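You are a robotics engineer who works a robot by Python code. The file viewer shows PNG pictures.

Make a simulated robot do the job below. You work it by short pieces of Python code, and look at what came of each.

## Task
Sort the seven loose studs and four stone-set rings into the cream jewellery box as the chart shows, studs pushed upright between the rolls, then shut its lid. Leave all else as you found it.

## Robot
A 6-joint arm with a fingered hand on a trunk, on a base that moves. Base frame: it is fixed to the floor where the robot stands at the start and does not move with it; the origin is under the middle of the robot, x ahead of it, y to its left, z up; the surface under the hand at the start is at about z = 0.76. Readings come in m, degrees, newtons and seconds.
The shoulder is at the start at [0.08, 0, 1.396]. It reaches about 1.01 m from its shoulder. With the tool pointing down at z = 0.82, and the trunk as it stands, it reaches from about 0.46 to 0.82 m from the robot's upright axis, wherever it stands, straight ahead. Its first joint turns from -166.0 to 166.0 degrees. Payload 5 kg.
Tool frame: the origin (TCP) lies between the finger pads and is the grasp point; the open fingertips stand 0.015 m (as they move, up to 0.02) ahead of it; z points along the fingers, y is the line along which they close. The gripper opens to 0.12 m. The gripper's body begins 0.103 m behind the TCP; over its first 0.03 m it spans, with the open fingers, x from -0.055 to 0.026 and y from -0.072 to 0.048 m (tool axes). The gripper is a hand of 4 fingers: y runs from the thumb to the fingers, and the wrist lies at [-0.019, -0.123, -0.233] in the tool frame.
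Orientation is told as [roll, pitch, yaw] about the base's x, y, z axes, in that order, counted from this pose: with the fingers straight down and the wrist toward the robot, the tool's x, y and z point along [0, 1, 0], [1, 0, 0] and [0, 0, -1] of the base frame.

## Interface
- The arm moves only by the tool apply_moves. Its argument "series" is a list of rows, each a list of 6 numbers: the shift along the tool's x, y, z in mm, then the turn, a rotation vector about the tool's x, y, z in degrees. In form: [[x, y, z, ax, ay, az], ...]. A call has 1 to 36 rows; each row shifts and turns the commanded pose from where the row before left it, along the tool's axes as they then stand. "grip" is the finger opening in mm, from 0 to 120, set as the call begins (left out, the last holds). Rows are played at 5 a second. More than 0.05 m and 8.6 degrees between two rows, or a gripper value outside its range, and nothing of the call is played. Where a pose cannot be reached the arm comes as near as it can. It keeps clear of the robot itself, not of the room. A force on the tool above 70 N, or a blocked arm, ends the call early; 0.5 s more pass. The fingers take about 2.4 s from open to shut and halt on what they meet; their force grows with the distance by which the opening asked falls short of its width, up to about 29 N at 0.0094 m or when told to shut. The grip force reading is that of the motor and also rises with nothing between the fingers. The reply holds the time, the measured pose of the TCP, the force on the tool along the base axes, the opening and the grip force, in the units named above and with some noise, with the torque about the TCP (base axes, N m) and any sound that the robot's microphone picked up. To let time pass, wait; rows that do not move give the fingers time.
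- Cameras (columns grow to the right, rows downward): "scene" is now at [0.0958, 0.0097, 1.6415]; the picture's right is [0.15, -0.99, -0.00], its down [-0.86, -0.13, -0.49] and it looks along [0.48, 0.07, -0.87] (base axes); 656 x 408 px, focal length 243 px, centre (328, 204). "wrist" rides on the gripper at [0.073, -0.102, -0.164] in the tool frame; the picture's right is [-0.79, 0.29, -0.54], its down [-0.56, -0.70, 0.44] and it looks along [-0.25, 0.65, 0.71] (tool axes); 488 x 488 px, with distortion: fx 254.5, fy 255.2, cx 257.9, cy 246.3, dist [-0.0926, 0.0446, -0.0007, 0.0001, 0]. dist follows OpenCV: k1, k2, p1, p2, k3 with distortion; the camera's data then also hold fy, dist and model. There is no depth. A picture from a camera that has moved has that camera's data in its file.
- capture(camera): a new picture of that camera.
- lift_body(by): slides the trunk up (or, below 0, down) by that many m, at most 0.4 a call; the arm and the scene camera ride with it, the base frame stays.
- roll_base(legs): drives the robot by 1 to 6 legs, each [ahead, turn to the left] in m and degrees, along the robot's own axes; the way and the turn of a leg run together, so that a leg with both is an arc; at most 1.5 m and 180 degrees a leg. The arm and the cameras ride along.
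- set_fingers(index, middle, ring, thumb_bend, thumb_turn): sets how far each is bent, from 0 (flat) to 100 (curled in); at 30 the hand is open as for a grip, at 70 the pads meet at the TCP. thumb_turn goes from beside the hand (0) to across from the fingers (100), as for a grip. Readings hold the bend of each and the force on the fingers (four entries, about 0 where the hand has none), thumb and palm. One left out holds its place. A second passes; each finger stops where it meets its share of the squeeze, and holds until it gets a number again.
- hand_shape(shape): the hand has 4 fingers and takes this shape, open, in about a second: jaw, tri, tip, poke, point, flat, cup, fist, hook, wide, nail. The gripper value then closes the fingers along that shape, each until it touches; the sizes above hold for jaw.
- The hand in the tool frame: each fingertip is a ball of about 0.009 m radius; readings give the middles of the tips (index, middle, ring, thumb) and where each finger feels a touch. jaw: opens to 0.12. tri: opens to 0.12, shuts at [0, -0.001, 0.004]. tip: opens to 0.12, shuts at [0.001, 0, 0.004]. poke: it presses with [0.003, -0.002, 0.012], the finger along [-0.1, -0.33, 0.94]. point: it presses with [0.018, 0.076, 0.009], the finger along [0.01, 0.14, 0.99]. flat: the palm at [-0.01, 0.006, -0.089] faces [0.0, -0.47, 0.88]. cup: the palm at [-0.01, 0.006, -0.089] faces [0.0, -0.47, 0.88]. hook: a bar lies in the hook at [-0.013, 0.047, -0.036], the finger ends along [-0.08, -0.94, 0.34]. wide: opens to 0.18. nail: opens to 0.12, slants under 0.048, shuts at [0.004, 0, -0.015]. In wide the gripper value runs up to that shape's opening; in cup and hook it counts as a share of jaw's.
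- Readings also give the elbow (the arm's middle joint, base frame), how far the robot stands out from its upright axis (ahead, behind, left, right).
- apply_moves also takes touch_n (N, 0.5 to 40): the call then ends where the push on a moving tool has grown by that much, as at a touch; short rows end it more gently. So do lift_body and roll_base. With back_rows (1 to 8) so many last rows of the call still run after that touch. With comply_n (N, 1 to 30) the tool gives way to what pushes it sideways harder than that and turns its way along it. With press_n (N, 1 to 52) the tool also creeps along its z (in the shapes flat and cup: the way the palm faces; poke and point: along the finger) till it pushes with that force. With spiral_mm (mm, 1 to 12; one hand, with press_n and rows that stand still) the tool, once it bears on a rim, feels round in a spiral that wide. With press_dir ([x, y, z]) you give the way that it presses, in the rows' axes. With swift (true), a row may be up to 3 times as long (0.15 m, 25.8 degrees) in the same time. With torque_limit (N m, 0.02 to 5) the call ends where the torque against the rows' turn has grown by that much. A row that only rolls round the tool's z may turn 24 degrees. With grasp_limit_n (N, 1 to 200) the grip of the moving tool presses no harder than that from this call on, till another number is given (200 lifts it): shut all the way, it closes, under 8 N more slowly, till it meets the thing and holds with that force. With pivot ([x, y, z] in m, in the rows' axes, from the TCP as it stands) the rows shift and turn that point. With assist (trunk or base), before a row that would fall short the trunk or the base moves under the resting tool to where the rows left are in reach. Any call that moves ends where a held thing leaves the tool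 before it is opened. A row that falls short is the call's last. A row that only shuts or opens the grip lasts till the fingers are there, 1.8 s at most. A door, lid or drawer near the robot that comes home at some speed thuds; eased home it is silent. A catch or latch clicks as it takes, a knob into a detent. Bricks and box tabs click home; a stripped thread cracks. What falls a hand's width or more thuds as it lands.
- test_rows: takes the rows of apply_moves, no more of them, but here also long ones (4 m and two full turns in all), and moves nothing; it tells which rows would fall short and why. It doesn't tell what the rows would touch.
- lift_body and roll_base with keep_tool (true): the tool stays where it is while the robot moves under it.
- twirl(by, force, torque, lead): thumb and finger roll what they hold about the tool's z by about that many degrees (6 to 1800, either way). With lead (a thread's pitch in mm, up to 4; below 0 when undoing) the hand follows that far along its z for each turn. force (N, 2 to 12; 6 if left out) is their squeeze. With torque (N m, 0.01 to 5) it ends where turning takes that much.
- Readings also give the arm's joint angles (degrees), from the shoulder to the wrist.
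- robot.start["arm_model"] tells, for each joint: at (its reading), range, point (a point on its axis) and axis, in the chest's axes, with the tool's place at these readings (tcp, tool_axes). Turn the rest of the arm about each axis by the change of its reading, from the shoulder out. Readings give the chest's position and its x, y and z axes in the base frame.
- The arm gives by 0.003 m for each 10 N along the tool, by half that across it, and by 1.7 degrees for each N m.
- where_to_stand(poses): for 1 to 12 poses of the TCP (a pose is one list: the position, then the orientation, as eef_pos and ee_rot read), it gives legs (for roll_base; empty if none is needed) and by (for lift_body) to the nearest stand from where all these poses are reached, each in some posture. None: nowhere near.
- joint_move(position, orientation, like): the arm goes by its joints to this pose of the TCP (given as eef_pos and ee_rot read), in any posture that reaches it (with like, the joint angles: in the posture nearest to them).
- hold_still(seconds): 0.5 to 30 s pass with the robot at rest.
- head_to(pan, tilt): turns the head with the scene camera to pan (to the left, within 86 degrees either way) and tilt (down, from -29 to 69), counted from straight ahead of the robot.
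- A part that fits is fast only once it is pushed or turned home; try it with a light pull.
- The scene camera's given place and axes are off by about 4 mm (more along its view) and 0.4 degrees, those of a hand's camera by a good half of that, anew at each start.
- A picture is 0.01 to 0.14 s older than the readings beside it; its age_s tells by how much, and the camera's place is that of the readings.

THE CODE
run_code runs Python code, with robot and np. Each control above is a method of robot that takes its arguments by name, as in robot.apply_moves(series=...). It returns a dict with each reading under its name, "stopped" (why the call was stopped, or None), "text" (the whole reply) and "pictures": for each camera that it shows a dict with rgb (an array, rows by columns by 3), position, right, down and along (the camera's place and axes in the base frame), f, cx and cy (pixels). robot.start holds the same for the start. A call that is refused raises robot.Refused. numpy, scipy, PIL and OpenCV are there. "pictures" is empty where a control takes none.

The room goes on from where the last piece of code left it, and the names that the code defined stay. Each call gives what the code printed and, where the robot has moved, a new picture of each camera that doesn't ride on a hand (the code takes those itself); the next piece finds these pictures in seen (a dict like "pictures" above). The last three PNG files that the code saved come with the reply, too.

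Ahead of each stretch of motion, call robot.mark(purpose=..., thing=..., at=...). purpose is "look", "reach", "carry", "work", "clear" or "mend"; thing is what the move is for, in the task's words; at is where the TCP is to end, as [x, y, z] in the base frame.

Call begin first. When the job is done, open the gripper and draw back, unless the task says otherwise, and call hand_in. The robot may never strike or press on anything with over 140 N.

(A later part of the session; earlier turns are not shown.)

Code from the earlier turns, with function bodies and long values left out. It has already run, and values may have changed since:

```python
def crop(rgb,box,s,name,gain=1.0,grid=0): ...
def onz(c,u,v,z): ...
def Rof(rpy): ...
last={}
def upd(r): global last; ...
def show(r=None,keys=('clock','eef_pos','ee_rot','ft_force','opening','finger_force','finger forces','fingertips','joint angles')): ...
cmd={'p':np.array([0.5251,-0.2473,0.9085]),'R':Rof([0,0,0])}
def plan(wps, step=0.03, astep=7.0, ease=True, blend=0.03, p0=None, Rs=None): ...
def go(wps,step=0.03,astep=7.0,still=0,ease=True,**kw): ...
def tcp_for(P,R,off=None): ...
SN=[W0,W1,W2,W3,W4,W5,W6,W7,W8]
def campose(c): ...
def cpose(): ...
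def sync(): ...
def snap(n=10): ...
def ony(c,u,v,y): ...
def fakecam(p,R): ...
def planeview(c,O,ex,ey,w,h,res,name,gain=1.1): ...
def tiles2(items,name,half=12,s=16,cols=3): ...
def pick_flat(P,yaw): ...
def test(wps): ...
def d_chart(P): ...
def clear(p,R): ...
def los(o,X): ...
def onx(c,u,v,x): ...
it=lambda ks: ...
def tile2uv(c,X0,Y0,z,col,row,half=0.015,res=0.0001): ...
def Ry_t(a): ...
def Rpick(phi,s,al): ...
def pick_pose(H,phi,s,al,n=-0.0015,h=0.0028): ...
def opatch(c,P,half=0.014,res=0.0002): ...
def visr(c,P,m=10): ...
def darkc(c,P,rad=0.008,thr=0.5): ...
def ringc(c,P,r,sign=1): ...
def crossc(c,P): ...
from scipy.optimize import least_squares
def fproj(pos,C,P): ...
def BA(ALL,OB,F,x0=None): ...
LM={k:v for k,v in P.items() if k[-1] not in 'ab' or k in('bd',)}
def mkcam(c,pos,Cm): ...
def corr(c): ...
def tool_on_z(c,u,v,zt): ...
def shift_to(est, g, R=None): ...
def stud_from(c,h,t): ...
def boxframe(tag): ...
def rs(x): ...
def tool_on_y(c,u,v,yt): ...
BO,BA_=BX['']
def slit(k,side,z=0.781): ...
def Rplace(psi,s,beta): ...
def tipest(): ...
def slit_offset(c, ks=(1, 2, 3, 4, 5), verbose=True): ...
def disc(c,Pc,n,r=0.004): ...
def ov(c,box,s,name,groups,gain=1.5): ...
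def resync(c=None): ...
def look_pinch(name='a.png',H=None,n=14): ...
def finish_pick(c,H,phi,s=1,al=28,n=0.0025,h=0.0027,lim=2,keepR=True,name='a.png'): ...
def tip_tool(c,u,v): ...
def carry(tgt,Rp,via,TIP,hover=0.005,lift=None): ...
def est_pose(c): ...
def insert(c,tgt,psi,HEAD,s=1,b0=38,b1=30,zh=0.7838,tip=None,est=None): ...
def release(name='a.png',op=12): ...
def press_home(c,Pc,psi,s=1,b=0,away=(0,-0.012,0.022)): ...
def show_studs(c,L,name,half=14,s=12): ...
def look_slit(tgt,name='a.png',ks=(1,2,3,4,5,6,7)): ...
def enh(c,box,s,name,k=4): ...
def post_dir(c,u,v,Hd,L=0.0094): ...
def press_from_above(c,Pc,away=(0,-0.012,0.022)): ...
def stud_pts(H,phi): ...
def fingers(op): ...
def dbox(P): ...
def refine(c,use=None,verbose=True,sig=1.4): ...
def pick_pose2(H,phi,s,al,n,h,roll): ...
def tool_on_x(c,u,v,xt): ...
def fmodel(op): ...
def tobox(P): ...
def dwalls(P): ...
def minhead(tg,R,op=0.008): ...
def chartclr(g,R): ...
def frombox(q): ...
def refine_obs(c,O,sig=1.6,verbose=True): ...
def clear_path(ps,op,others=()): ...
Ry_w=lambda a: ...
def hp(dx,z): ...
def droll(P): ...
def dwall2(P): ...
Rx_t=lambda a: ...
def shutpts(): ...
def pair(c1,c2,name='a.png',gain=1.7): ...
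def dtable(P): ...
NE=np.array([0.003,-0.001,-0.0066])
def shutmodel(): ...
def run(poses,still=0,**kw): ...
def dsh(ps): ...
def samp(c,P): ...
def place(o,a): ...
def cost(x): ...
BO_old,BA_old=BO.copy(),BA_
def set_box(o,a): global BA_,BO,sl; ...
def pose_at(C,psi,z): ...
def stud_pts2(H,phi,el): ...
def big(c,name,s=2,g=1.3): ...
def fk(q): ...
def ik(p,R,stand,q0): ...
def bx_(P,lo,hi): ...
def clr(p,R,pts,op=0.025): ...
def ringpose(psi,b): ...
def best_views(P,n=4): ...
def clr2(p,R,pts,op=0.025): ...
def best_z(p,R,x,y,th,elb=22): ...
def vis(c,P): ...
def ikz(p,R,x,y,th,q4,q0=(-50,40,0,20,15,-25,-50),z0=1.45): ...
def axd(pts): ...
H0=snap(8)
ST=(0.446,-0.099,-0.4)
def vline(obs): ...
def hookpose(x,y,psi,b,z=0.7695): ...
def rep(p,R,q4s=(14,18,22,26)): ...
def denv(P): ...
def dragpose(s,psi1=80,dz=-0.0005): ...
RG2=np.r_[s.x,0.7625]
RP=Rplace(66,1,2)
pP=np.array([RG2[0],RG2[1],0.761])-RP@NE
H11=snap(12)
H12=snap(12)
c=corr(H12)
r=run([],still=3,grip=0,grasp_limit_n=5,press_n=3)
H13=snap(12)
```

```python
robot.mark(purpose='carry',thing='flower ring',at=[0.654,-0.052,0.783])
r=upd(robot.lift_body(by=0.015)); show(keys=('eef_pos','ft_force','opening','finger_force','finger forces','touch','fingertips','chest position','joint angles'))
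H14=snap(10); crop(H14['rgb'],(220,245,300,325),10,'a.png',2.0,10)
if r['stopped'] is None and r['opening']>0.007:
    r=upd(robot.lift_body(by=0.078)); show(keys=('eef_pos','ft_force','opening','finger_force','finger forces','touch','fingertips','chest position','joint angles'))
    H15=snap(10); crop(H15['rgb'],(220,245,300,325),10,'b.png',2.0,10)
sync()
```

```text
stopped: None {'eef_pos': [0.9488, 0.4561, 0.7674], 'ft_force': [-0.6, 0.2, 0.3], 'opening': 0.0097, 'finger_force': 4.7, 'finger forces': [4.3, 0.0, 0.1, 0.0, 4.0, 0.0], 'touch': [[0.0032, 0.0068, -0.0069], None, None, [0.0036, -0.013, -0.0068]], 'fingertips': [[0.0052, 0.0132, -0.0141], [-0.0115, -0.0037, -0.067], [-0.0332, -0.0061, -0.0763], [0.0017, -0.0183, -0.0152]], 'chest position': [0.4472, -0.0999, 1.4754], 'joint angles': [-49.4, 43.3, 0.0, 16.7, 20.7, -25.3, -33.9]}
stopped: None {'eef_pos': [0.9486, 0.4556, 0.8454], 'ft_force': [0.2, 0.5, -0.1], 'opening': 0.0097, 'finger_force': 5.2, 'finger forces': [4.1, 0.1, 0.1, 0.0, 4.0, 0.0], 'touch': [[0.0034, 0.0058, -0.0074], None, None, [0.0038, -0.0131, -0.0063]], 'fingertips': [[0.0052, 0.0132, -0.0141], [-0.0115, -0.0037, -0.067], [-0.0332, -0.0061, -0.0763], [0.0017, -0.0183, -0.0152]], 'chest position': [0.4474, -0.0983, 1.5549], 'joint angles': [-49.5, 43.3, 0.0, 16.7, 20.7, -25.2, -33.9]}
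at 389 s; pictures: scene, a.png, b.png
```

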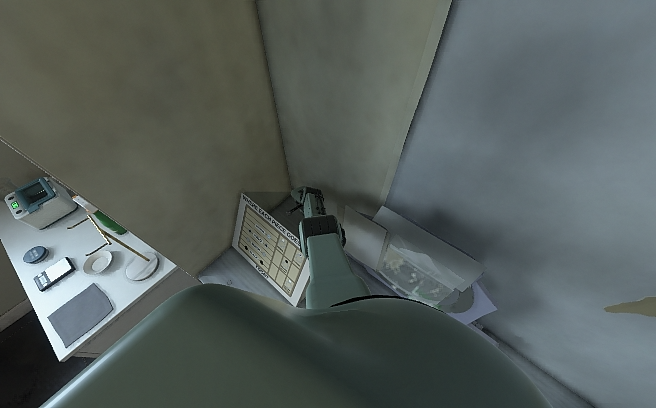

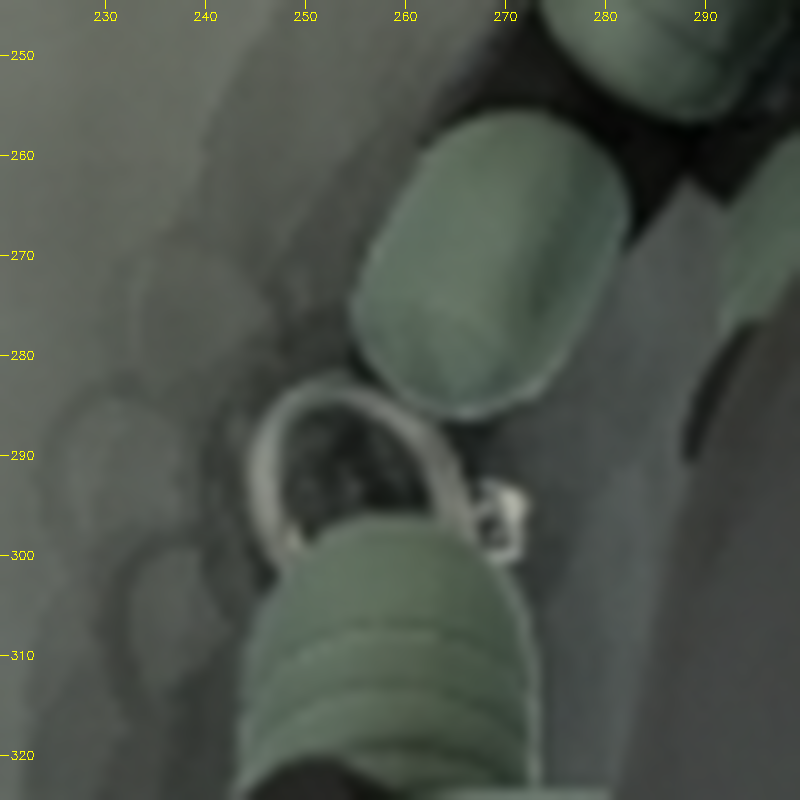

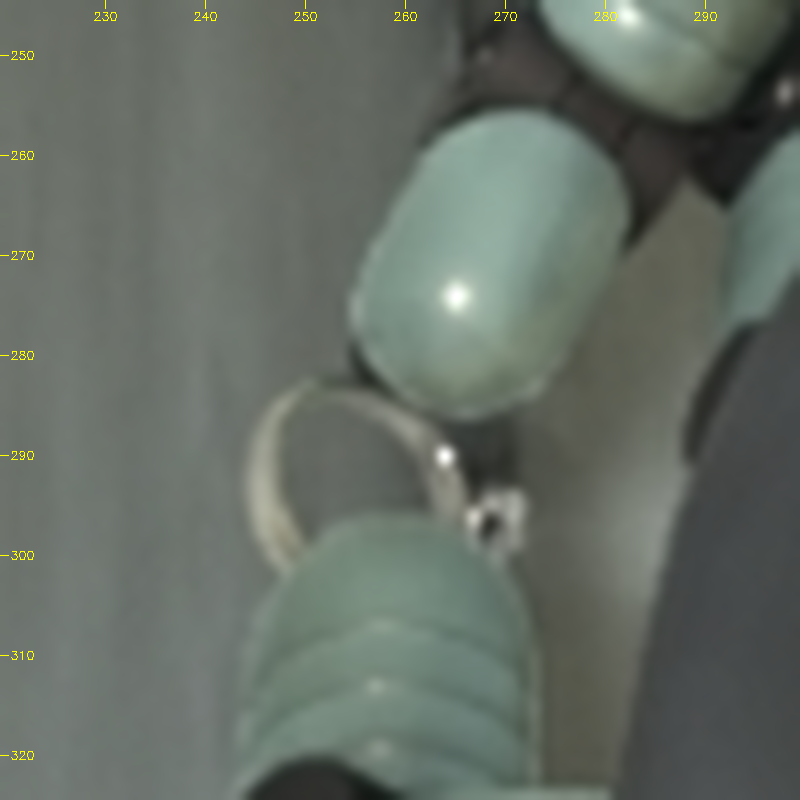

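```python
for H in (H13,H14,H15):
    g=H['rgb'].mean(2); o=[]
    for v,(a,b) in ((291,(241,251)),(294,(241,251)),(297,(241,250)),(293,(260,267))):
        p=g[v,a:b]-np.minimum(g[v,a],g[v,b-1]); p=np.clip(p-0.4*p.max(),0,None); o.append(round(float((p*np.arange(a,b)).sum()/p.sum()),2))
    print(o)
RC=Rof([0,0,60]); wps=[([0.955,0.455,0.90],cmd['R']),([0.955,0.45,1.02],cmd['R']),([0.93,0.40,1.085],cmd['R']),([0.84,0.25,1.09],Rof([0,0,50]))]
q=np.array(last['joint angles'])
for p,R in plan(wps,0.03):
    q,e,pts=ik(p,R,(*ST,1.555),q); a_,h=clr2(p,R,pts,0.01); print(p.round(3),round(e,1),q[[0,1,3,5]].round(0),'arm',a_['chart'],a_['panel'],'hand',h['chart'],h['stand'],h['panel'],h['wall'],h['left'])
```

```text
[244.85, 244.55, 244.25, 264.84]
[245.9, 246.01, 246.64, 264.2]
[245.72, 245.76, 246.53, 264.15]
[0.95  0.455 0.858] 0.0 [-49.  39.  27. -31.] arm 85 33 hand 37 35 108 16 86
[0.953 0.455 0.88 ] 0.0 [-49.  36.  38. -38.] arm 92 31 hand 41 41 107 13 86
[0.955 0.455 0.908] 0.0 [-49.  33.  47. -45.] arm 100 31 hand 54 57 107 11 86
[0.955 0.453 0.936] 0.0 [-49.  32.  54. -51.] arm 105 35 hand 72 76 106 11 88
[0.955 0.452 0.964] 0.0 [-49.  31.  61. -56.] arm 111 43 hand 94 99 106 11 89
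[0.955 0.451 0.992] 0.0 [-49.  31.  66. -61.] arm 119 51 hand 118 123 111 11 90
[0.953 0.447 1.019] 0.0 [-48.  30.  71. -66.] arm 127 56 hand 142 147 117 13 94
[0.947 0.433 1.042] 0.0 [-48.  28.  78. -71.] arm 131 61 hand 147 147 118 19 108
[0.938 0.417 1.063] 0.0 [-47.  26.  85. -76.] arm 136 69 hand 146 148 120 27 124
[0.929 0.399 1.081] 0.0 [-47.  25.  91. -80.] arm 141 77 hand 146 149 116 37 142
[0.916 0.377 1.086] 0.0 [-47.  21.  98. -83.] arm 143 85 hand 137 140 98 49 165
[0.902 0.353 1.087] 0.0 [-46.  17. 103. -85.] arm 148 92 hand 125 128 80 63 190
[0.887 0.328 1.087] 0.0 [-46.  14. 109. -86.] arm 157 89 hand 114 117 69 77 216
[0.873 0.304 1.088] 0.0 [-46.  10. 114. -88.] arm 170 87 hand 104 108 63 91 241
[0.858 0.28  1.089] 0.0 [-45.   7. 119. -89.] arm 185 91 hand 95 100 44 105 266
[0.847 0.261 1.09 ] 0.0 [-45.   4. 123. -90.] arm 200 98 hand 90 95 31 117 287
[0.84 0.25 1.09] 0.0 [-45.   2. 125. -90.] arm 208 103 hand 87 92 27 123 298
at 389 s; pictures: none, as the robot has not moved
```

```python
def Rlean(psi,lam): return Rof([0,0,psi])@Rx_t(-lam)
print(Rlean(0,45).round(2))
HINGE=np.array([0.0765,0.789]); LL=0.153
def lidpt(th,u,w,y):
    t=np.radians(th); return frombox([HINGE[0]+u*np.cos(t)+w*np.sin(t),y,HINGE[1]+u*np.sin(t)-w*np.cos(t)])
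if Rlean(0,45)[0,2]<0:
    def Rlean(psi,lam): return Rof([0,0,psi])@Rx_t(lam)
seq=[(0,10),(15,15),(30,25),(45,35),(60,47),(75,60),(90,72),(100,80),(120,60),(140,45),(160,30),(175,20)]
for bx_x in (0.0,0.08):
  for z in (1.30,1.40):
    q=np.array([-15,30,0,70,0,-60,0.]); print('stand',bx_x,z)
    for th,lam in seq:
        p=lidpt(th,LL-0.003,0.012,0.03); R=Rlean(BA_,lam); q,e,pts=ik(p,R,(bx_x,-0.098,-0.4,z),q); print('  ',th,lam,round(e,1),q.round(0),'elbow',pts[3].round(2),'wrist',pts[5].round(2))
```

```text
[[ 0.    0.71  0.71]
 [ 1.    0.    0.  ]
 [ 0.    0.71 -0.71]]
stand 0.0 1.3
   0 10 0.0 [ -9.  33.   0.  65.  -2. -51.   2.] elbow [ 0.33 -0.06  0.98] wrist [ 0.67 -0.01  0.99]
   15 15 0.0 [ -9.  30.   0.  74.  -2. -52.   2.] elbow [ 0.31 -0.06  0.97] wrist [ 0.65 -0.01  1.01]
   30 25 0.0 [ -9.  23.   0.  85.  -3. -47.   3.] elbow [ 0.27 -0.07  0.94] wrist [ 0.61 -0.02  1.01]
   45 35 0.0 [ -9.  17.   0.  94.  -4. -39.   3.] elbow [ 0.23 -0.07  0.92] wrist [ 0.56 -0.02  1.01]
   60 47 0.0 [ -9.   9.   0. 100.  -6. -26.   6.] elbow [ 0.18 -0.08  0.9 ] wrist [ 0.51 -0.03  0.98]
   75 60 0.0 [-10.   2.   0. 102. -22.  -8.  21.] elbow [ 0.13 -0.09  0.89] wrist [ 0.47 -0.03  0.94]
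   90 72 0.0 [-10.  -3.   0. 100.  14.  12. -15.] elbow [ 0.1  -0.1   0.89] wrist [ 0.43 -0.04  0.89]
   100 80 0.0 [-10.  -5.   0.  96.   7.  26.  -8.] elbow [ 0.08 -0.1   0.89] wrist [ 0.42 -0.04  0.86]
   120 60 0.0 [-11. -14.   0. 117. -34.  -7.  33.] elbow [ 0.02 -0.11  0.9 ] wrist [ 0.35 -0.05  0.93]
   140 45 0.0 [-11. -18.   0. 126. -10. -27.  10.] elbow [-0.01 -0.12  0.9 ] wrist [ 0.32 -0.05  0.97]
   160 30 0.0 [-11. -17.   0. 129.  -6. -45.   6.] elbow [-0.   -0.11  0.9 ] wrist [ 0.32 -0.05  0.99]
   175 20 0.0 [-11. -15.   0. 127.  -4. -56.   5.] elbow [ 0.01 -0.11  0.9 ] wrist [ 0.34 -0.05  0.99]
stand 0.0 1.4
   0 10 0.0 [ -9.  36.   0.  43.  -3. -31.   4.] elbow [ 0.35 -0.06  1.09] wrist [ 0.67 -0.01  0.99]
   15 15 0.0 [ -9.  30.   0.  57.  -3. -35.   3.] elbow [ 0.31 -0.06  1.07] wrist [ 0.65 -0.01  1.01]
   30 25 0.0 [ -9.  22.   0.  70.  -4. -30.   4.] elbow [ 0.27 -0.07  1.04] wrist [ 0.61 -0.02  1.01]
   45 35 0.0 [ -9.  15.   0.  80.  -6. -23.   6.] elbow [ 0.22 -0.08  1.02] wrist [ 0.56 -0.02  1.01]
   60 47 0.0 [ -9.   8.   0.  85. -16.  -9.  16.] elbow [ 0.17 -0.08  1.  ] wrist [ 0.51 -0.03  0.98]
   75 60 0.0 [-10.   2.   0.  85.  17.  10. -17.] elbow [ 0.13 -0.09  0.99] wrist [ 0.47 -0.03  0.94]
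   90 72 0.0 [-10.  -1.   0.  81.   6.  29.  -6.] elbow [ 0.11 -0.09  0.99] wrist [ 0.43 -0.04  0.89]
   100 80 0.0 [-10.  -2.   0.  75.   4.  44.  -5.] elbow [ 0.11 -0.09  0.99] wrist [ 0.42 -0.04  0.86]
   120 60 0.0 [-11. -14.   0. 100.  21.  11. -21.] elbow [ 0.02 -0.11  1.  ] wrist [ 0.35 -0.05  0.93]
   140 45 0.0 [-11. -19.   0. 110. -25. -11.  26.] elbow [-0.01 -0.12  1.  ] wrist [ 0.32 -0.05  0.97]
   160 30 0.0 [-11. -19.   0. 114.  -9. -28.  10.] elbow [-0.01 -0.12  1.  ] wrist [ 0.32 -0.05  0.99]
   175 20 0.0 [-11. -17.   0. 112.  -6. -38.   7.] elbow [ 0.   -0.11  1.  ] wrist [ 0.34 -0.05  0.99]
stand 0.08 1.3
   0 10 0.0 [-10.  20.   0.  85.  -3. -59.   4.] elbow [ 0.33 -0.07  0.93] wrist [ 0.67 -0.01  0.99]
   15 15 0.0 [-10.  18.   0.  93.  -3. -59.   4.] elbow [ 0.32 -0.07  0.93] wrist [ 0.65 -0.01  1.01]
   30 25 0.0 [-10.  13.   0. 101.  -4. -52.   4.] elbow [ 0.28 -0.08  0.91] wrist [ 0.61 -0.02  1.01]
   45 35 0.0 [-11.   6.   0. 109.  -6. -43.   5.] elbow [ 0.24 -0.08  0.9 ] wrist [ 0.56 -0.02  1.01]
   60 47 0.0 [-11.  -2.   0. 113. -10. -28.   9.] elbow [ 0.19 -0.09  0.89] wrist [ 0.51 -0.03  0.98]
   75 60 0.0 [-12.  -9.   0. 114. -34.  -9.  33.] elbow [ 0.14 -0.1   0.89] wrist [ 0.47 -0.03  0.94]
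   90 72 0.0 [-13. -14.   0. 110.  24.  14. -25.] elbow [ 0.1  -0.11  0.9 ] wrist [ 0.43 -0.04  0.89]
   100 80 0.0 [-13. -16.   0. 106.  12.  28. -14.] elbow [ 0.08 -0.12  0.9 ] wrist [ 0.42 -0.04  0.86]
   120 60 0.0 [ -15.  -26.    0.  125.  107.    9. -108.] elbow [ 0.02 -0.13  0.92] wrist [ 0.35 -0.05  0.93]
   140 45 0.0 [ -17.  -30.    0.  134.  156.   24. -156.] elbow [-0.   -0.15  0.93] wrist [ 0.32 -0.05  0.97]
   160 30 1.8 [ -18.  -30.    0.  137.  164.   42. -164.] elbow [-0.   -0.15  0.93] wrist [ 0.32 -0.05  0.99]
   175 20 6.7 [ -19.  -27.    0.  135.  164.   52. -163.] elbow [ 0.02 -0.15  0.92] wrist [ 0.33 -0.04  0.99]
stand 0.08 1.4
   0 10 0.0 [-10.  20.   0.  69.  -3. -42.   5.] elbow [ 0.33 -0.07  1.03] wrist [ 0.67 -0.01  0.99]
   15 15 0.0 [-10.  17.   0.  78.  -4. -43.   5.] elbow [ 0.31 -0.07  1.02] wrist [ 0.65 -0.01  1.01]
   30 25 0.0 [-10.  10.   0.  87.  -5. -36.   6.] elbow [ 0.27 -0.08  1.01] wrist [ 0.61 -0.02  1.01]
   45 35 0.0 [-11.   4.   0.  95.  -9. -27.   9.] elbow [ 0.22 -0.09  1.  ] wrist [ 0.56 -0.02  1.01]
   60 47 0.0 [-11.  -3.   0.  98. -23. -12.  23.] elbow [ 0.18 -0.1   0.99] wrist [ 0.51 -0.03  0.98]
   75 60 0.0 [-12.  -9.   0.  97.  30.  10. -30.] elbow [ 0.14 -0.1   0.99] wrist [ 0.47 -0.03  0.94]
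   90 72 0.0 [-13. -12.   0.  92.  11.  30. -12.] elbow [ 0.11 -0.11  0.99] wrist [ 0.43 -0.04  0.89]
   100 80 0.0 [-13. -13.   0.  86.   8.  44.  -9.] elbow [ 0.11 -0.11  0.99] wrist [ 0.42 -0.04  0.86]
   120 60 0.0 [-15. -24.   0. 108.  31.  16. -31.] elbow [ 0.03 -0.13  1.01] wrist [ 0.35 -0.05  0.93]
   140 45 0.0 [ -17.  -30.    0.  117.  119.   11. -118.] elbow [-0.   -0.15  1.03] wrist [ 0.32 -0.05  0.97]
   160 30 0.0 [ -17.  -30.    0.  121.  158.   25. -156.] elbow [-0.   -0.15  1.03] wrist [ 0.32 -0.05  0.99]
   175 20 2.3 [ -17.  -28.    0.  119.  164.   35. -161.] elbow [ 0.01 -0.14  1.02] wrist [ 0.34 -0.05  0.99]
at 389 s; pictures: none, as the robot has not moved
```

```python
RC=Rof([0,0,68])
robot.mark(purpose='carry',thing='flower ring',at=[0.654,-0.052,0.785])
r=go([([0.948,0.453,0.92],cmd['R']),([0.945,0.447,1.03],cmd['R']),([0.92,0.41,1.088],RC),([0.83,0.32,1.095],RC)],step=0.028,grasp_limit_n=4); show(keys=('eef_pos','ee_rot','opening','finger forces','touch','joint angles'))
H16=snap(6); crop(H16['rgb'],(220,245,300,325),8,'a.png',1.6,10)
if r['stopped'] is None and r['opening']>0.007:
    r=upd(robot.roll_base(legs=[[-0.468,0.0]])); show(keys=('eef_pos','ee_rot','opening','finger forces','touch','robot x, y, heading')); sync()
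    H17=snap(6); crop(H17['rgb'],(220,245,300,325),8,'b.png',1.6,10)
```

```text
stopped: None {'eef_pos': [0.8302, 0.3197, 1.0975], 'ee_rot': [0.0, -0.2, 67.9], 'opening': 0.0109, 'finger forces': [3.9, 0.0, 0.1, 0.1, 3.9, 0.1], 'touch': [[0.0046, 0.0078, -0.0069], None, None, [0.0021, -0.0119, -0.0062]], 'joint angles': [-47.8, 10.0, 0.0, 116.3, 12.2, -90.8, -16.5]}
stopped: stopped in leg 1: the robot was blocked (the scanner: something stands in the base's way); the commanded pose is now the measured one {'eef_pos': [0.457, 0.322, 1.0954], 'ee_rot': [0.0, -0.1, 67.9], 'opening': 0.0108, 'finger forces': [3.4, 0.0, 0.0, 0.0, 3.3, 0.1], 'touch': [[0.0036, 0.0068, -0.0069], None, None, [0.0024, -0.0136, -0.0063]], 'robot x, y, heading': [0.073, -0.0993, -0.9]}
at 400 s; pictures: scene, a.png, b.png
```

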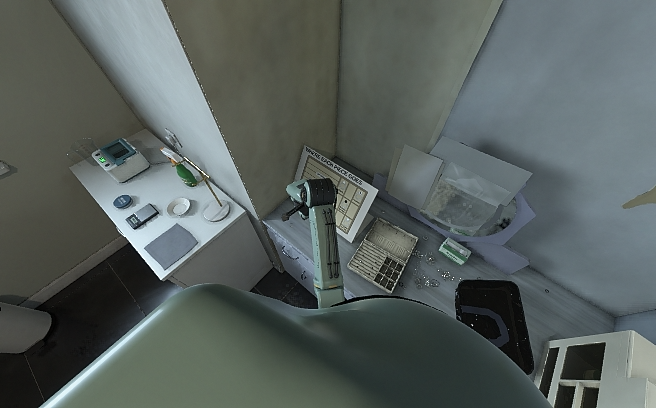

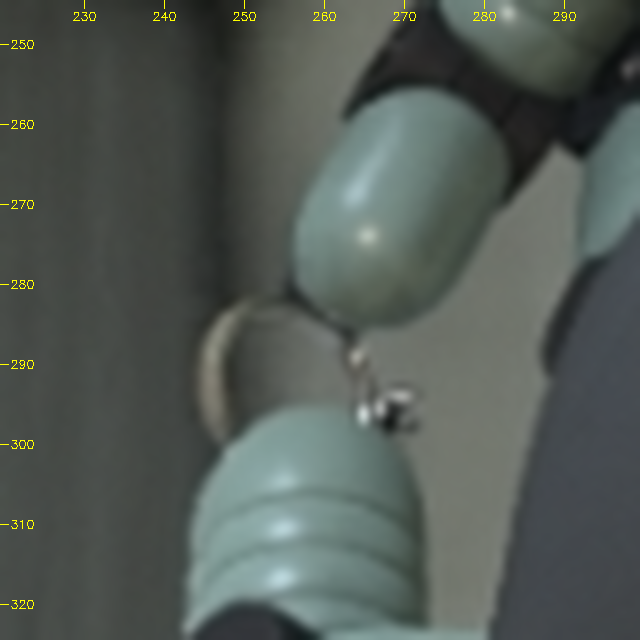

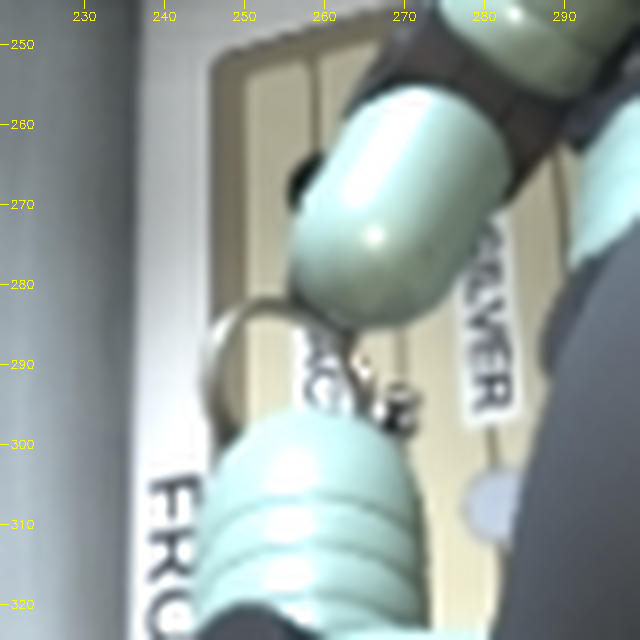

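```python
print(r['text'])
ST=(0.073,-0.0993,-0.9)
RD=Rof([0,0,70]); RINGT=np.array([0.004,-0.003,-0.007])
CT=frombox([0.047-0.002,-0.0276,0.7915]); pD=CT-RD@RINGT; print(CT,pD)
for z in (1.555,1.45,1.40,1.35):
    q,e,pts=ik(pD,RD,(*ST,z),[0,20,0,70,40,-60,-80]); print(z,round(e,1),q.round(0))
```

```text
clock: 399.9
eef_pos: [0.457, 0.322, 1.0954]
ee_rot: [0.0, -0.1, 67.9]
ft_force: [0.2, -0.8, -0.2]
wrist_torque: [0.01, 0.03, -0.02]
opening: 0.0108
finger_force: 4.1
shape: nail
bend: [74.0, 98.0, 100.0, 48.0, 100.0]
finger forces: [3.4, 0.0, 0.0, 0.0, 3.3, 0.1]
fingertips: [[0.0051, 0.0127, -0.0147], [-0.0121, -0.0035, -0.0658], [-0.0329, -0.006, -0.0738], [0.0026, -0.0194, -0.0165]]
touch: [[0.0036, 0.0068, -0.0069], -, -, [0.0024, -0.0136, -0.0063]]
joint angles: [-47.8, 10.1, 0.0, 116.2, 12.3, -91.0, -16.5]
elbow: [0.2252, -0.0144, 1.1592]
trunk travel left (down, up): [-0.833, 0.007]
robot x, y, heading: [0.073, -0.0993, -0.9]
stands out: [0.447, 0.296, 0.488, 0.338]
chest position: [0.0726, -0.0954, 1.5526]
chest axes: [[0.9999, -0.01, -0.0001], [0.01, 0.9999, -0.0001], [0.0001, 0.0001, 1.0]]
head pan, tilt: [40.0, 55.1]
stops so far: 1
stopped in leg 1: the robot was blocked (the scanner: something stands in the base's way); the commanded pose is now the measured one
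[ 0.6521 -0.0522  0.7915] [ 0.6569 -0.0508  0.7845]
1.555 0.0 [  8.  23.   0.  43.  41. -64. -97.]
1.45 0.0 [  8.  16.   0.  72.  37. -81. -82.]
1.4 0.0 [  8.  15.   0.  81.  36. -88. -77.]
1.35 0.0 [  8.  16.   0.  89.  36. -95. -72.]
at 400 s; pictures: none, as the robot has not moved
```

```python
robot.mark(purpose='carry',thing='flower ring',at=[float(v) for v in pD])
r=upd(robot.lift_body(by=-0.155)); sync(); show(keys=('eef_pos','opening','finger forces','chest position'))
r=go([([0.60,0.04,0.875],RD),(pD+[0,0,0.045],RD),(pD+[0,0,0.022],RD)],step=0.03,still=1); show(keys=('eef_pos','ee_rot','opening','finger forces','touch','joint angles'))
H18=snap(12); c=corr(H18); print(H18['tp'],cmd['p'])
G=[frombox([x,y,0.7816]) for x in (-0.0235,0.0235) for y in (-0.0138,0.0138)]
W_=[frombox([x,-0.046,0.789]) for x in np.arange(-0.0765,0.08,0.017)]+[frombox([0.0765,y,0.789]) for y in np.arange(-0.046,0.17,0.0213)]
ov(c,(120,150,340,370),5,'a.png',[((0,255,0),G),((255,0,0),W_),((255,255,0),[frombox([0.047,-0.0276,0.7816])])],1.3)
print(LM.keys())
```

```text
stopped: None {'eef_pos': [0.4565, 0.3214, 0.9427], 'opening': 0.0108, 'finger forces': [3.3, 0.0, 0.0, 0.0, 3.2, 0.0], 'chest position': [0.0719, -0.0968, 1.3995]}
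stopped: None {'eef_pos': [0.6596, -0.0497, 0.8058], 'ee_rot': [0.0, -0.1, 70.1], 'opening': 0.0106, 'finger forces': [3.0, 0.0, 0.0, 0.0, 3.2, 0.1], 'touch': [[0.0028, 0.0067, -0.0071], None, None, [0.0029, -0.014, -0.0068]], 'joint angles': [8.3, 15.8, 0.0, 84.1, 36.4, -91.5, -75.3]}
[ 0.6578 -0.051   0.8063] [ 0.6569 -0.0508  0.8065]
dict_keys(['bd', 'bh', 'c00', 'c01', 'c10', 'c11', 'r2', 'sh'])
at 406 s; pictures: scene, a.png
```

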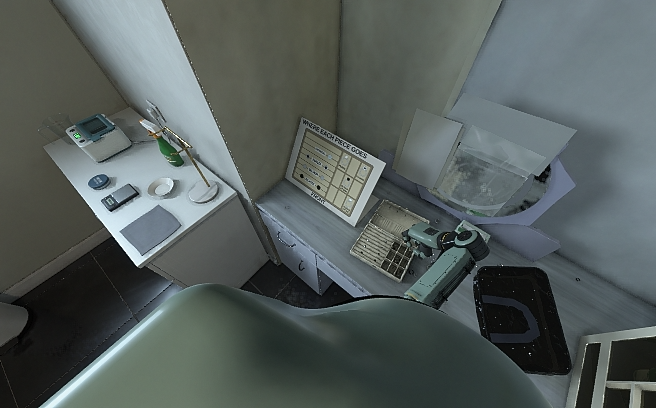

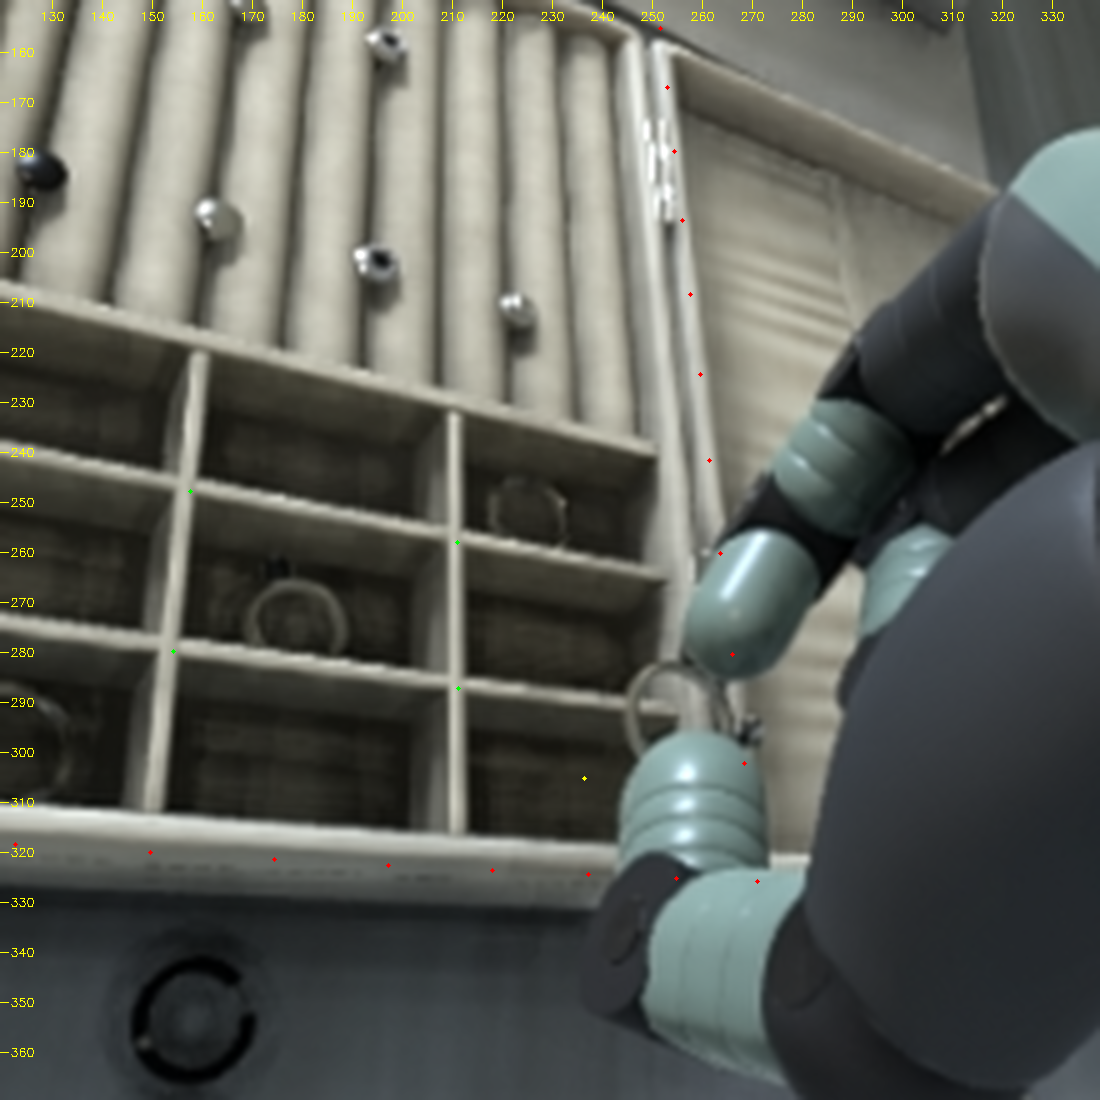

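```python
c=refine(H18,use=['c00','c01','c10','c11'])
pix=[(245.3,291),(247,285),(252,282.3),(247.5,298.5),(264,290),(265.5,296),(259,283.7)]
zr=(c['tp']+c['tR']@[0,0,-0.007])[2]; Q=np.array([onz(c,u,v,zr) for u,v in pix]); s=least_squares(lambda v:np.linalg.norm(Q[:,:2]-v,axis=1)-0.009,Q[:,:2].mean(0)); rc=np.r_[s.x,zr]
print('ring in tool',((rc-c['tp'])@c['tR']).round(4),'in box',tobox(rc).round(4),'head',tobox(onz(c,269.5,296,zr)).round(4))
for z in (0.785,0.787,0.789): print(z,'right wall inner/outer',tobox(onz(c,211,316.3,z)).round(4),tobox(onz(c,211,321,z)).round(4),'back wall inner',tobox(onz(c,250.5,250,z)).round(4),'hinge',tobox(onz(c,251,185,z)).round(4))
d=frombox([0.0455,-0.0270,0.7905])-rc; print(d)
r=go([(cmd['p']+d*[1,1,0.5],cmd['R']),(cmd['p']+d,cmd['R'])],step=0.005,still=1,touch_n=1.5); show(keys=('eef_pos','ft_force','opening','finger forces','touch'))
H19=snap(12); c=refine(H19,use=['c00','c01','c10','c11']); print(tobox(c['tp']+c['tR']@((rc-refine(H18,use=['c00','c01','c10','c11'],verbose=False)['tp'])@H18['tR'])))
crop(H19['rgb'],(190,220,310,340),8,'a.png',1.5,10)
```

```text
refine ['c00', 'c01', 'c10', 'c11'] [ 0.81 -0.46 -0.92 -0.01 -0.   -0.  ] [ 0.1 -0.   0.1  0.2 -0.1  0.1 -0.3 -0.2]
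ring in tool [ 0.0037 -0.0017 -0.007 ] in box [[ 0.0474 -0.0275  0.8124]] head [[ 0.0608 -0.0287  0.8124]]
0.785 right wall inner/outer [[ 0.0219 -0.0405  0.785 ]] [[ 0.0219 -0.0442  0.785 ]] back wall inner [[0.0649 0.0276 0.785 ]] hinge [[0.0738 0.1164 0.785 ]]
0.787 right wall inner/outer [[ 0.021 -0.041  0.787]] [[ 0.021  -0.0446  0.787 ]] back wall inner [[0.0635 0.0263 0.787 ]] hinge [[0.0723 0.1142 0.787 ]]
0.789 right wall inner/outer [[ 0.0201 -0.0415  0.789 ]] [[ 0.0201 -0.0451  0.789 ]] back wall inner [[0.0622 0.0251 0.789 ]] hinge [[0.0709 0.1119 0.789 ]]
[-0.002   0.0003 -0.0219]
stopped: None {'eef_pos': [0.6568, -0.0508, 0.783], 'ft_force': [0.2, -0.5, 0.4], 'opening': 0.0106, 'finger forces': [3.1, 0.0, 0.0, 0.0, 3.1, 0.0], 'touch': [[0.0032, 0.0075, -0.0069], None, None, [0.0028, -0.0129, -0.0077]]}
refine ['c00', 'c01', 'c10', 'c11'] [ 0.61 -0.02 -0.37 -0.   -0.01  0.  ] [ 0.   0.2  0.1  0.  -0.  -0.1 -0.1 -0. ]
[[ 0.0453 -0.0267  0.7891]]
at 408 s; pictures: scene, a.png
```

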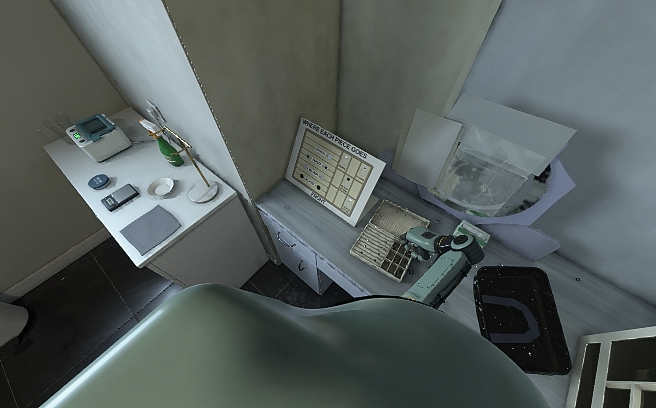

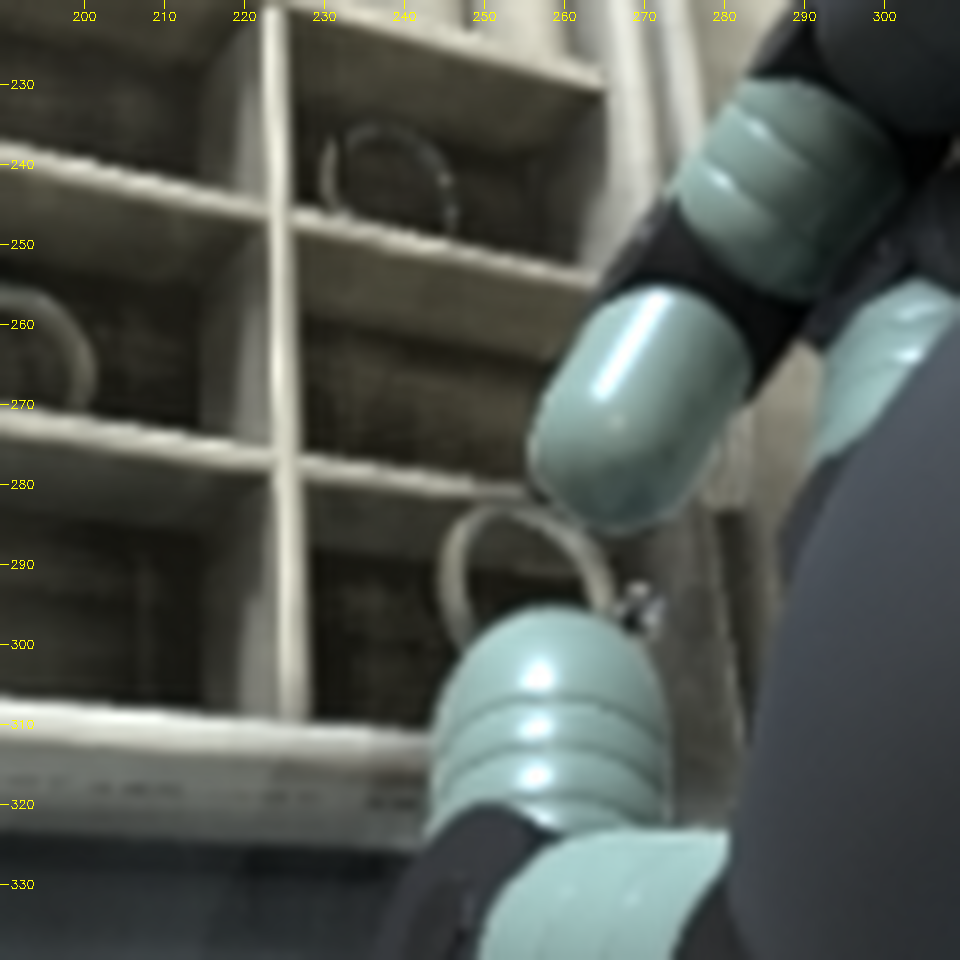

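```python
robot.mark(purpose='clear',thing='flower ring',at=[float(v) for v in cmd['p']+[0,0,0.03]])
r=run([],still=2,grip=17); show(keys=('eef_pos','ft_force','opening','finger forces','touch')); print([l for l in r['text'].split('\n') if 'ound' in l or 'stop' in l])
H20=snap(8); crop(H20['rgb'],(190,220,310,340),6,'b.png',1.8,10)
r=go([(cmd['p']+[0,0,0.035],cmd['R'])],step=0.015); H21=snap(14); crop(H21['rgb'],(100,180,300,380),5,'a.png',1.9,10)
```

```text
stopped: None {'eef_pos': [0.6569, -0.0508, 0.7831], 'ft_force': [0.1, 0.5, -0.5], 'opening': 0.0181, 'finger forces': [0.0, 0.0, 0.0, 0.0, 0.1, 0.0], 'touch': None}
['stops so far: 1']
at 410 s; pictures: scene, b.png, a.png
```

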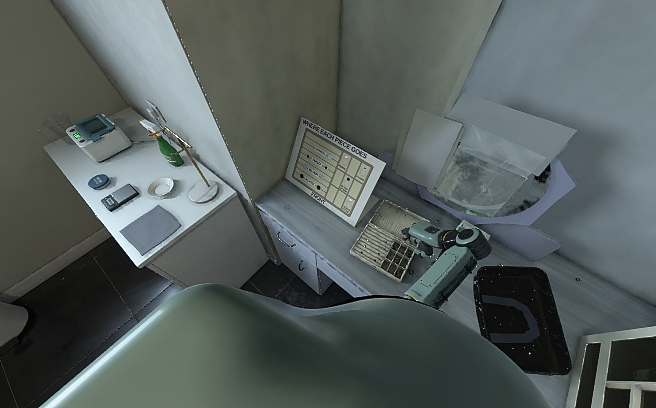

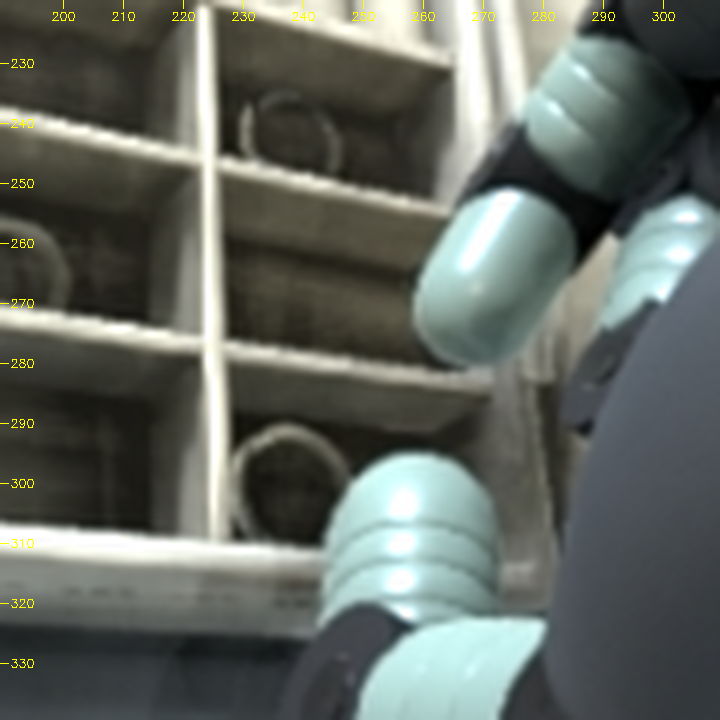

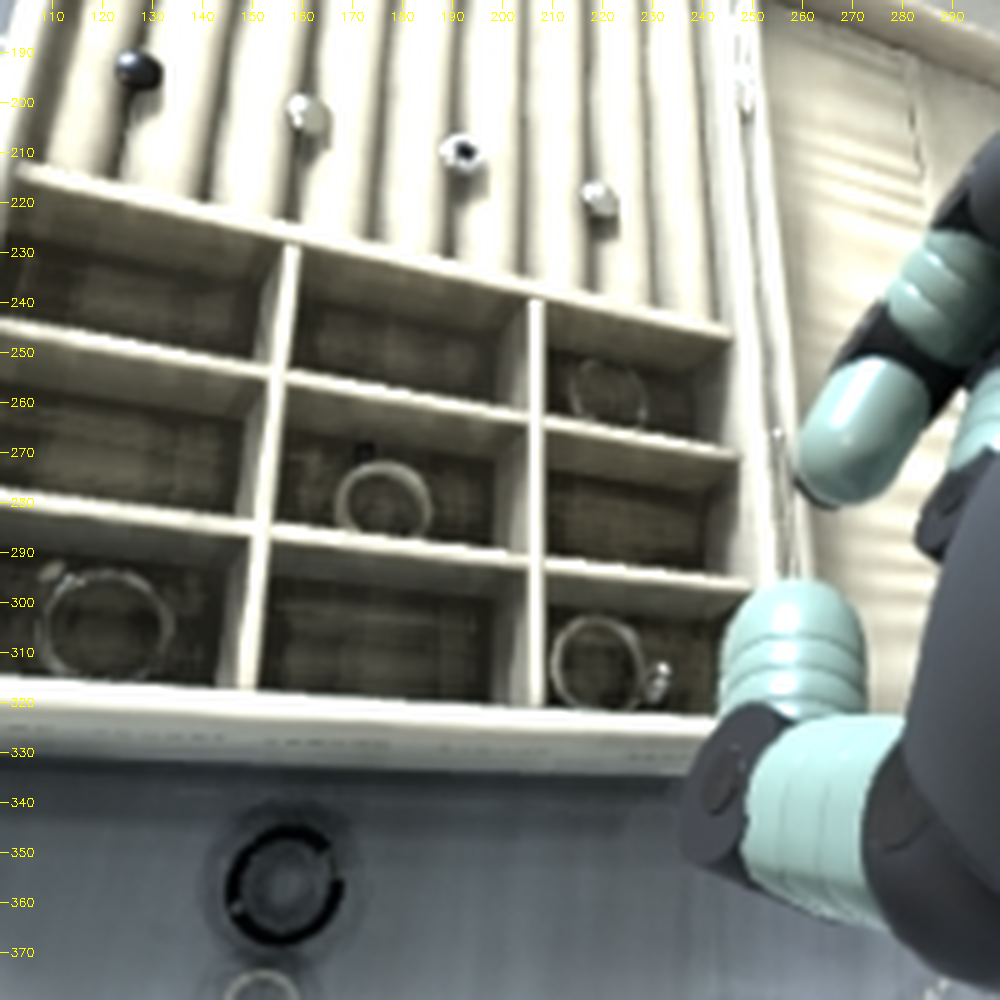

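```python
big(H21,'a.png',2,1.3); big(H0,'b.png',2,1.3)
crop(SN[24]['rgb'],(180,270,300,400),8,'c.png',1.8,10)
print(BO_old,BA_old,BO,BA_)
```

```text
[ 0.5929 -0.0079  0.7816] 0.8639113462012299 [ 0.6043 -0.0299  0.7816] 6.4623067571311745
at 410 s; pictures: a.png, b.png, c.png
```

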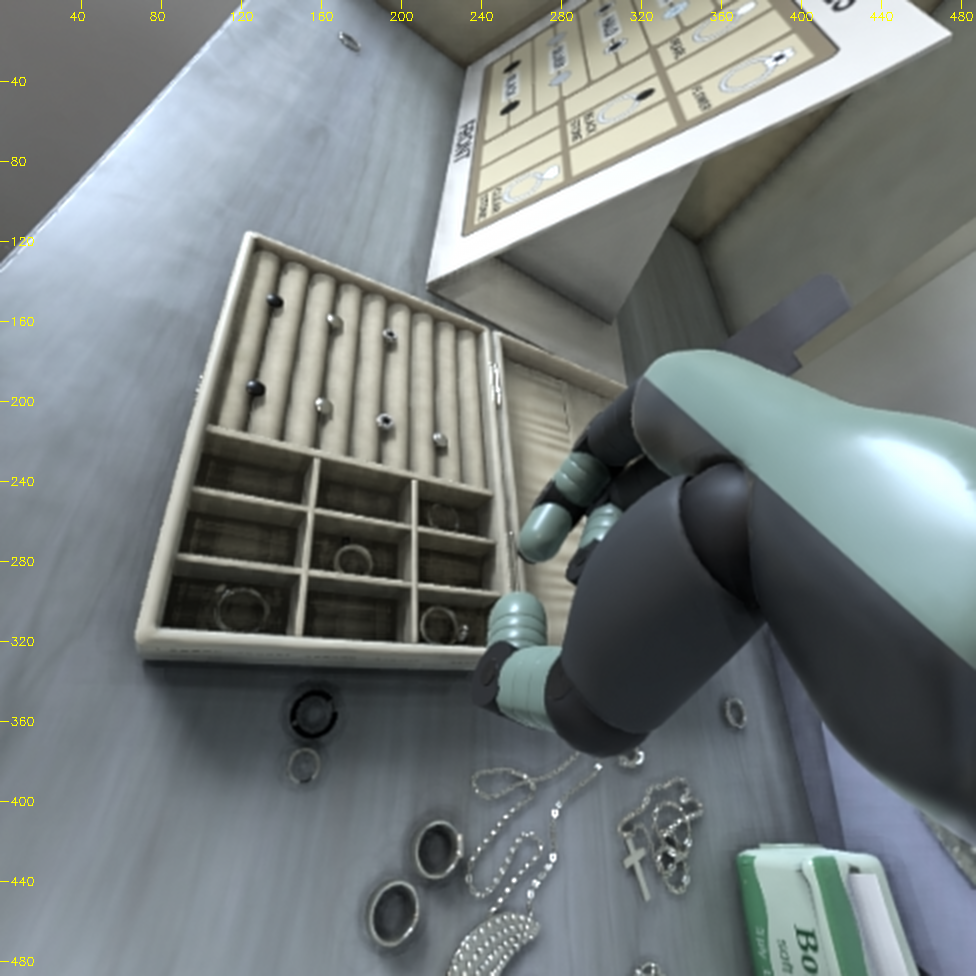

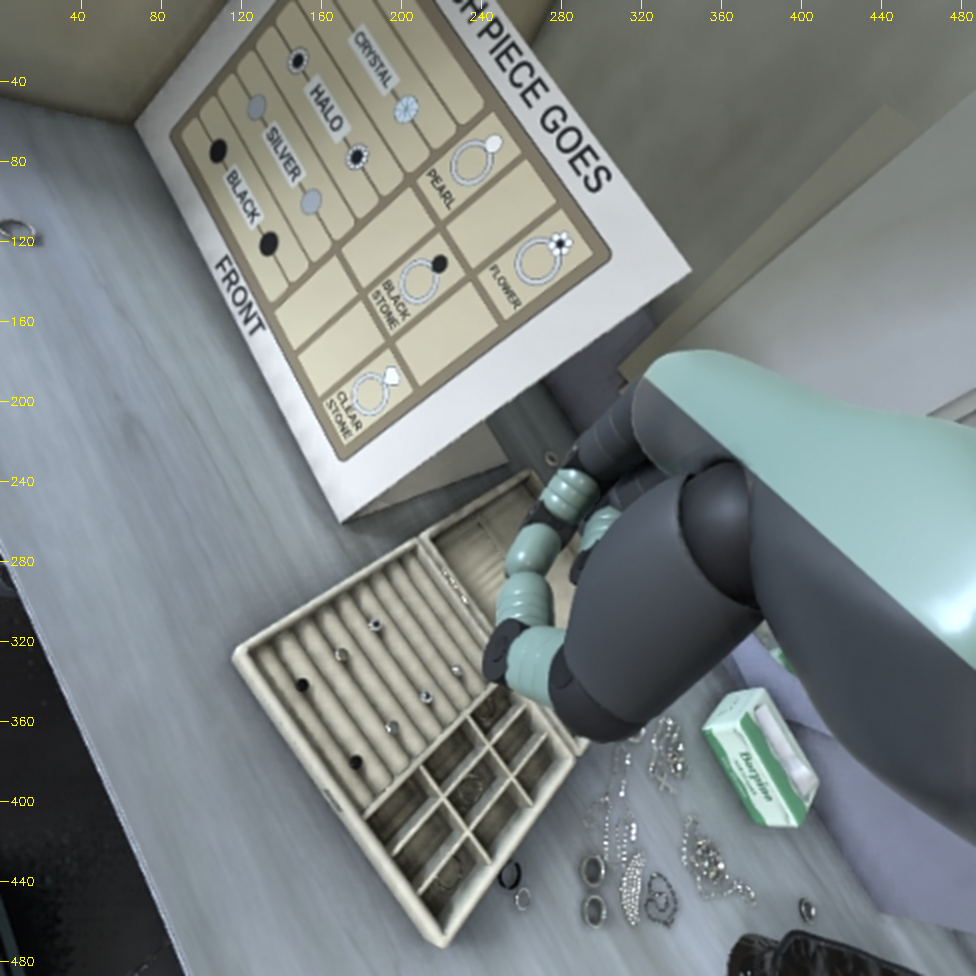

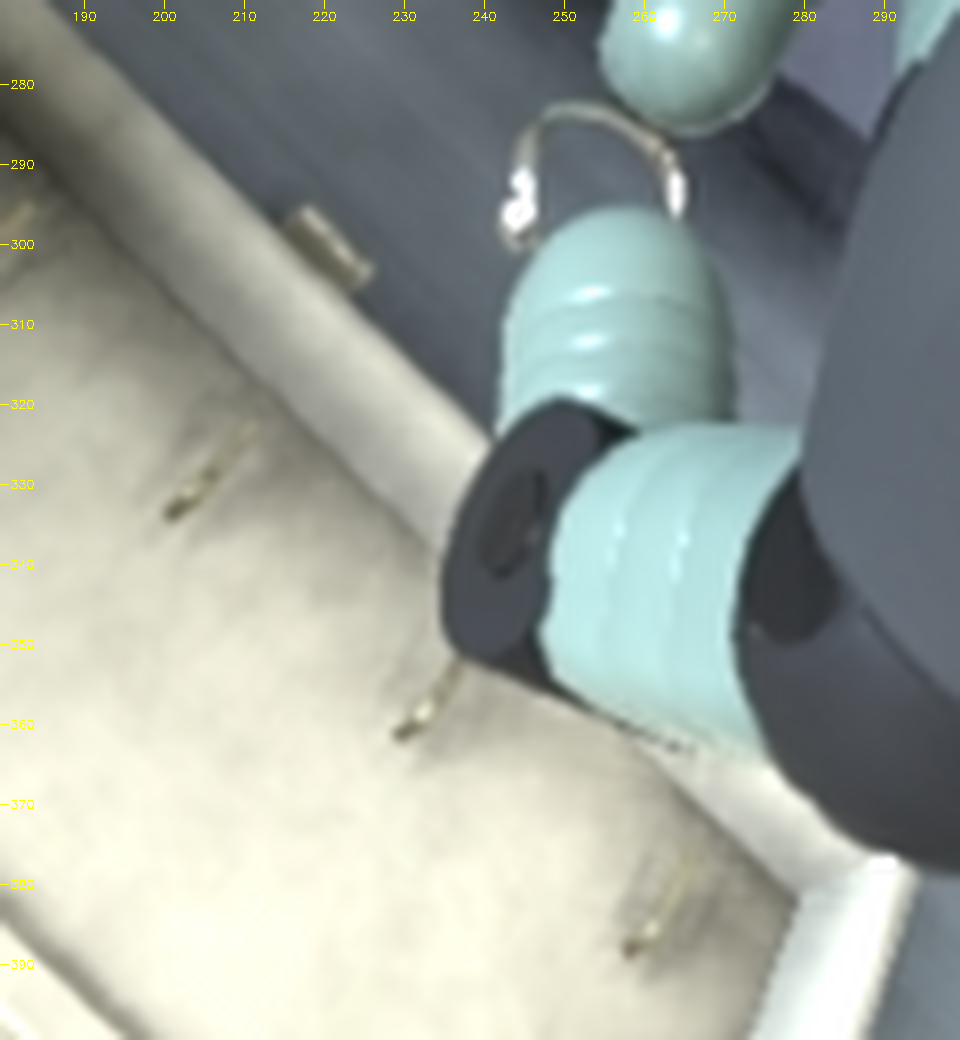

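```python
crop(SN[131]['rgb'],(150,50,310,240),6,'a.png',1.4,10)
crop(SN[9]['rgb'],(180,40,300,120),9,'b.png',1.4,10)
crop(SN[145]['rgb'],(230,95,400,220),7,'c.png',1.3,10)
```

```text
at 410 s; pictures: a.png, b.png, c.png
```

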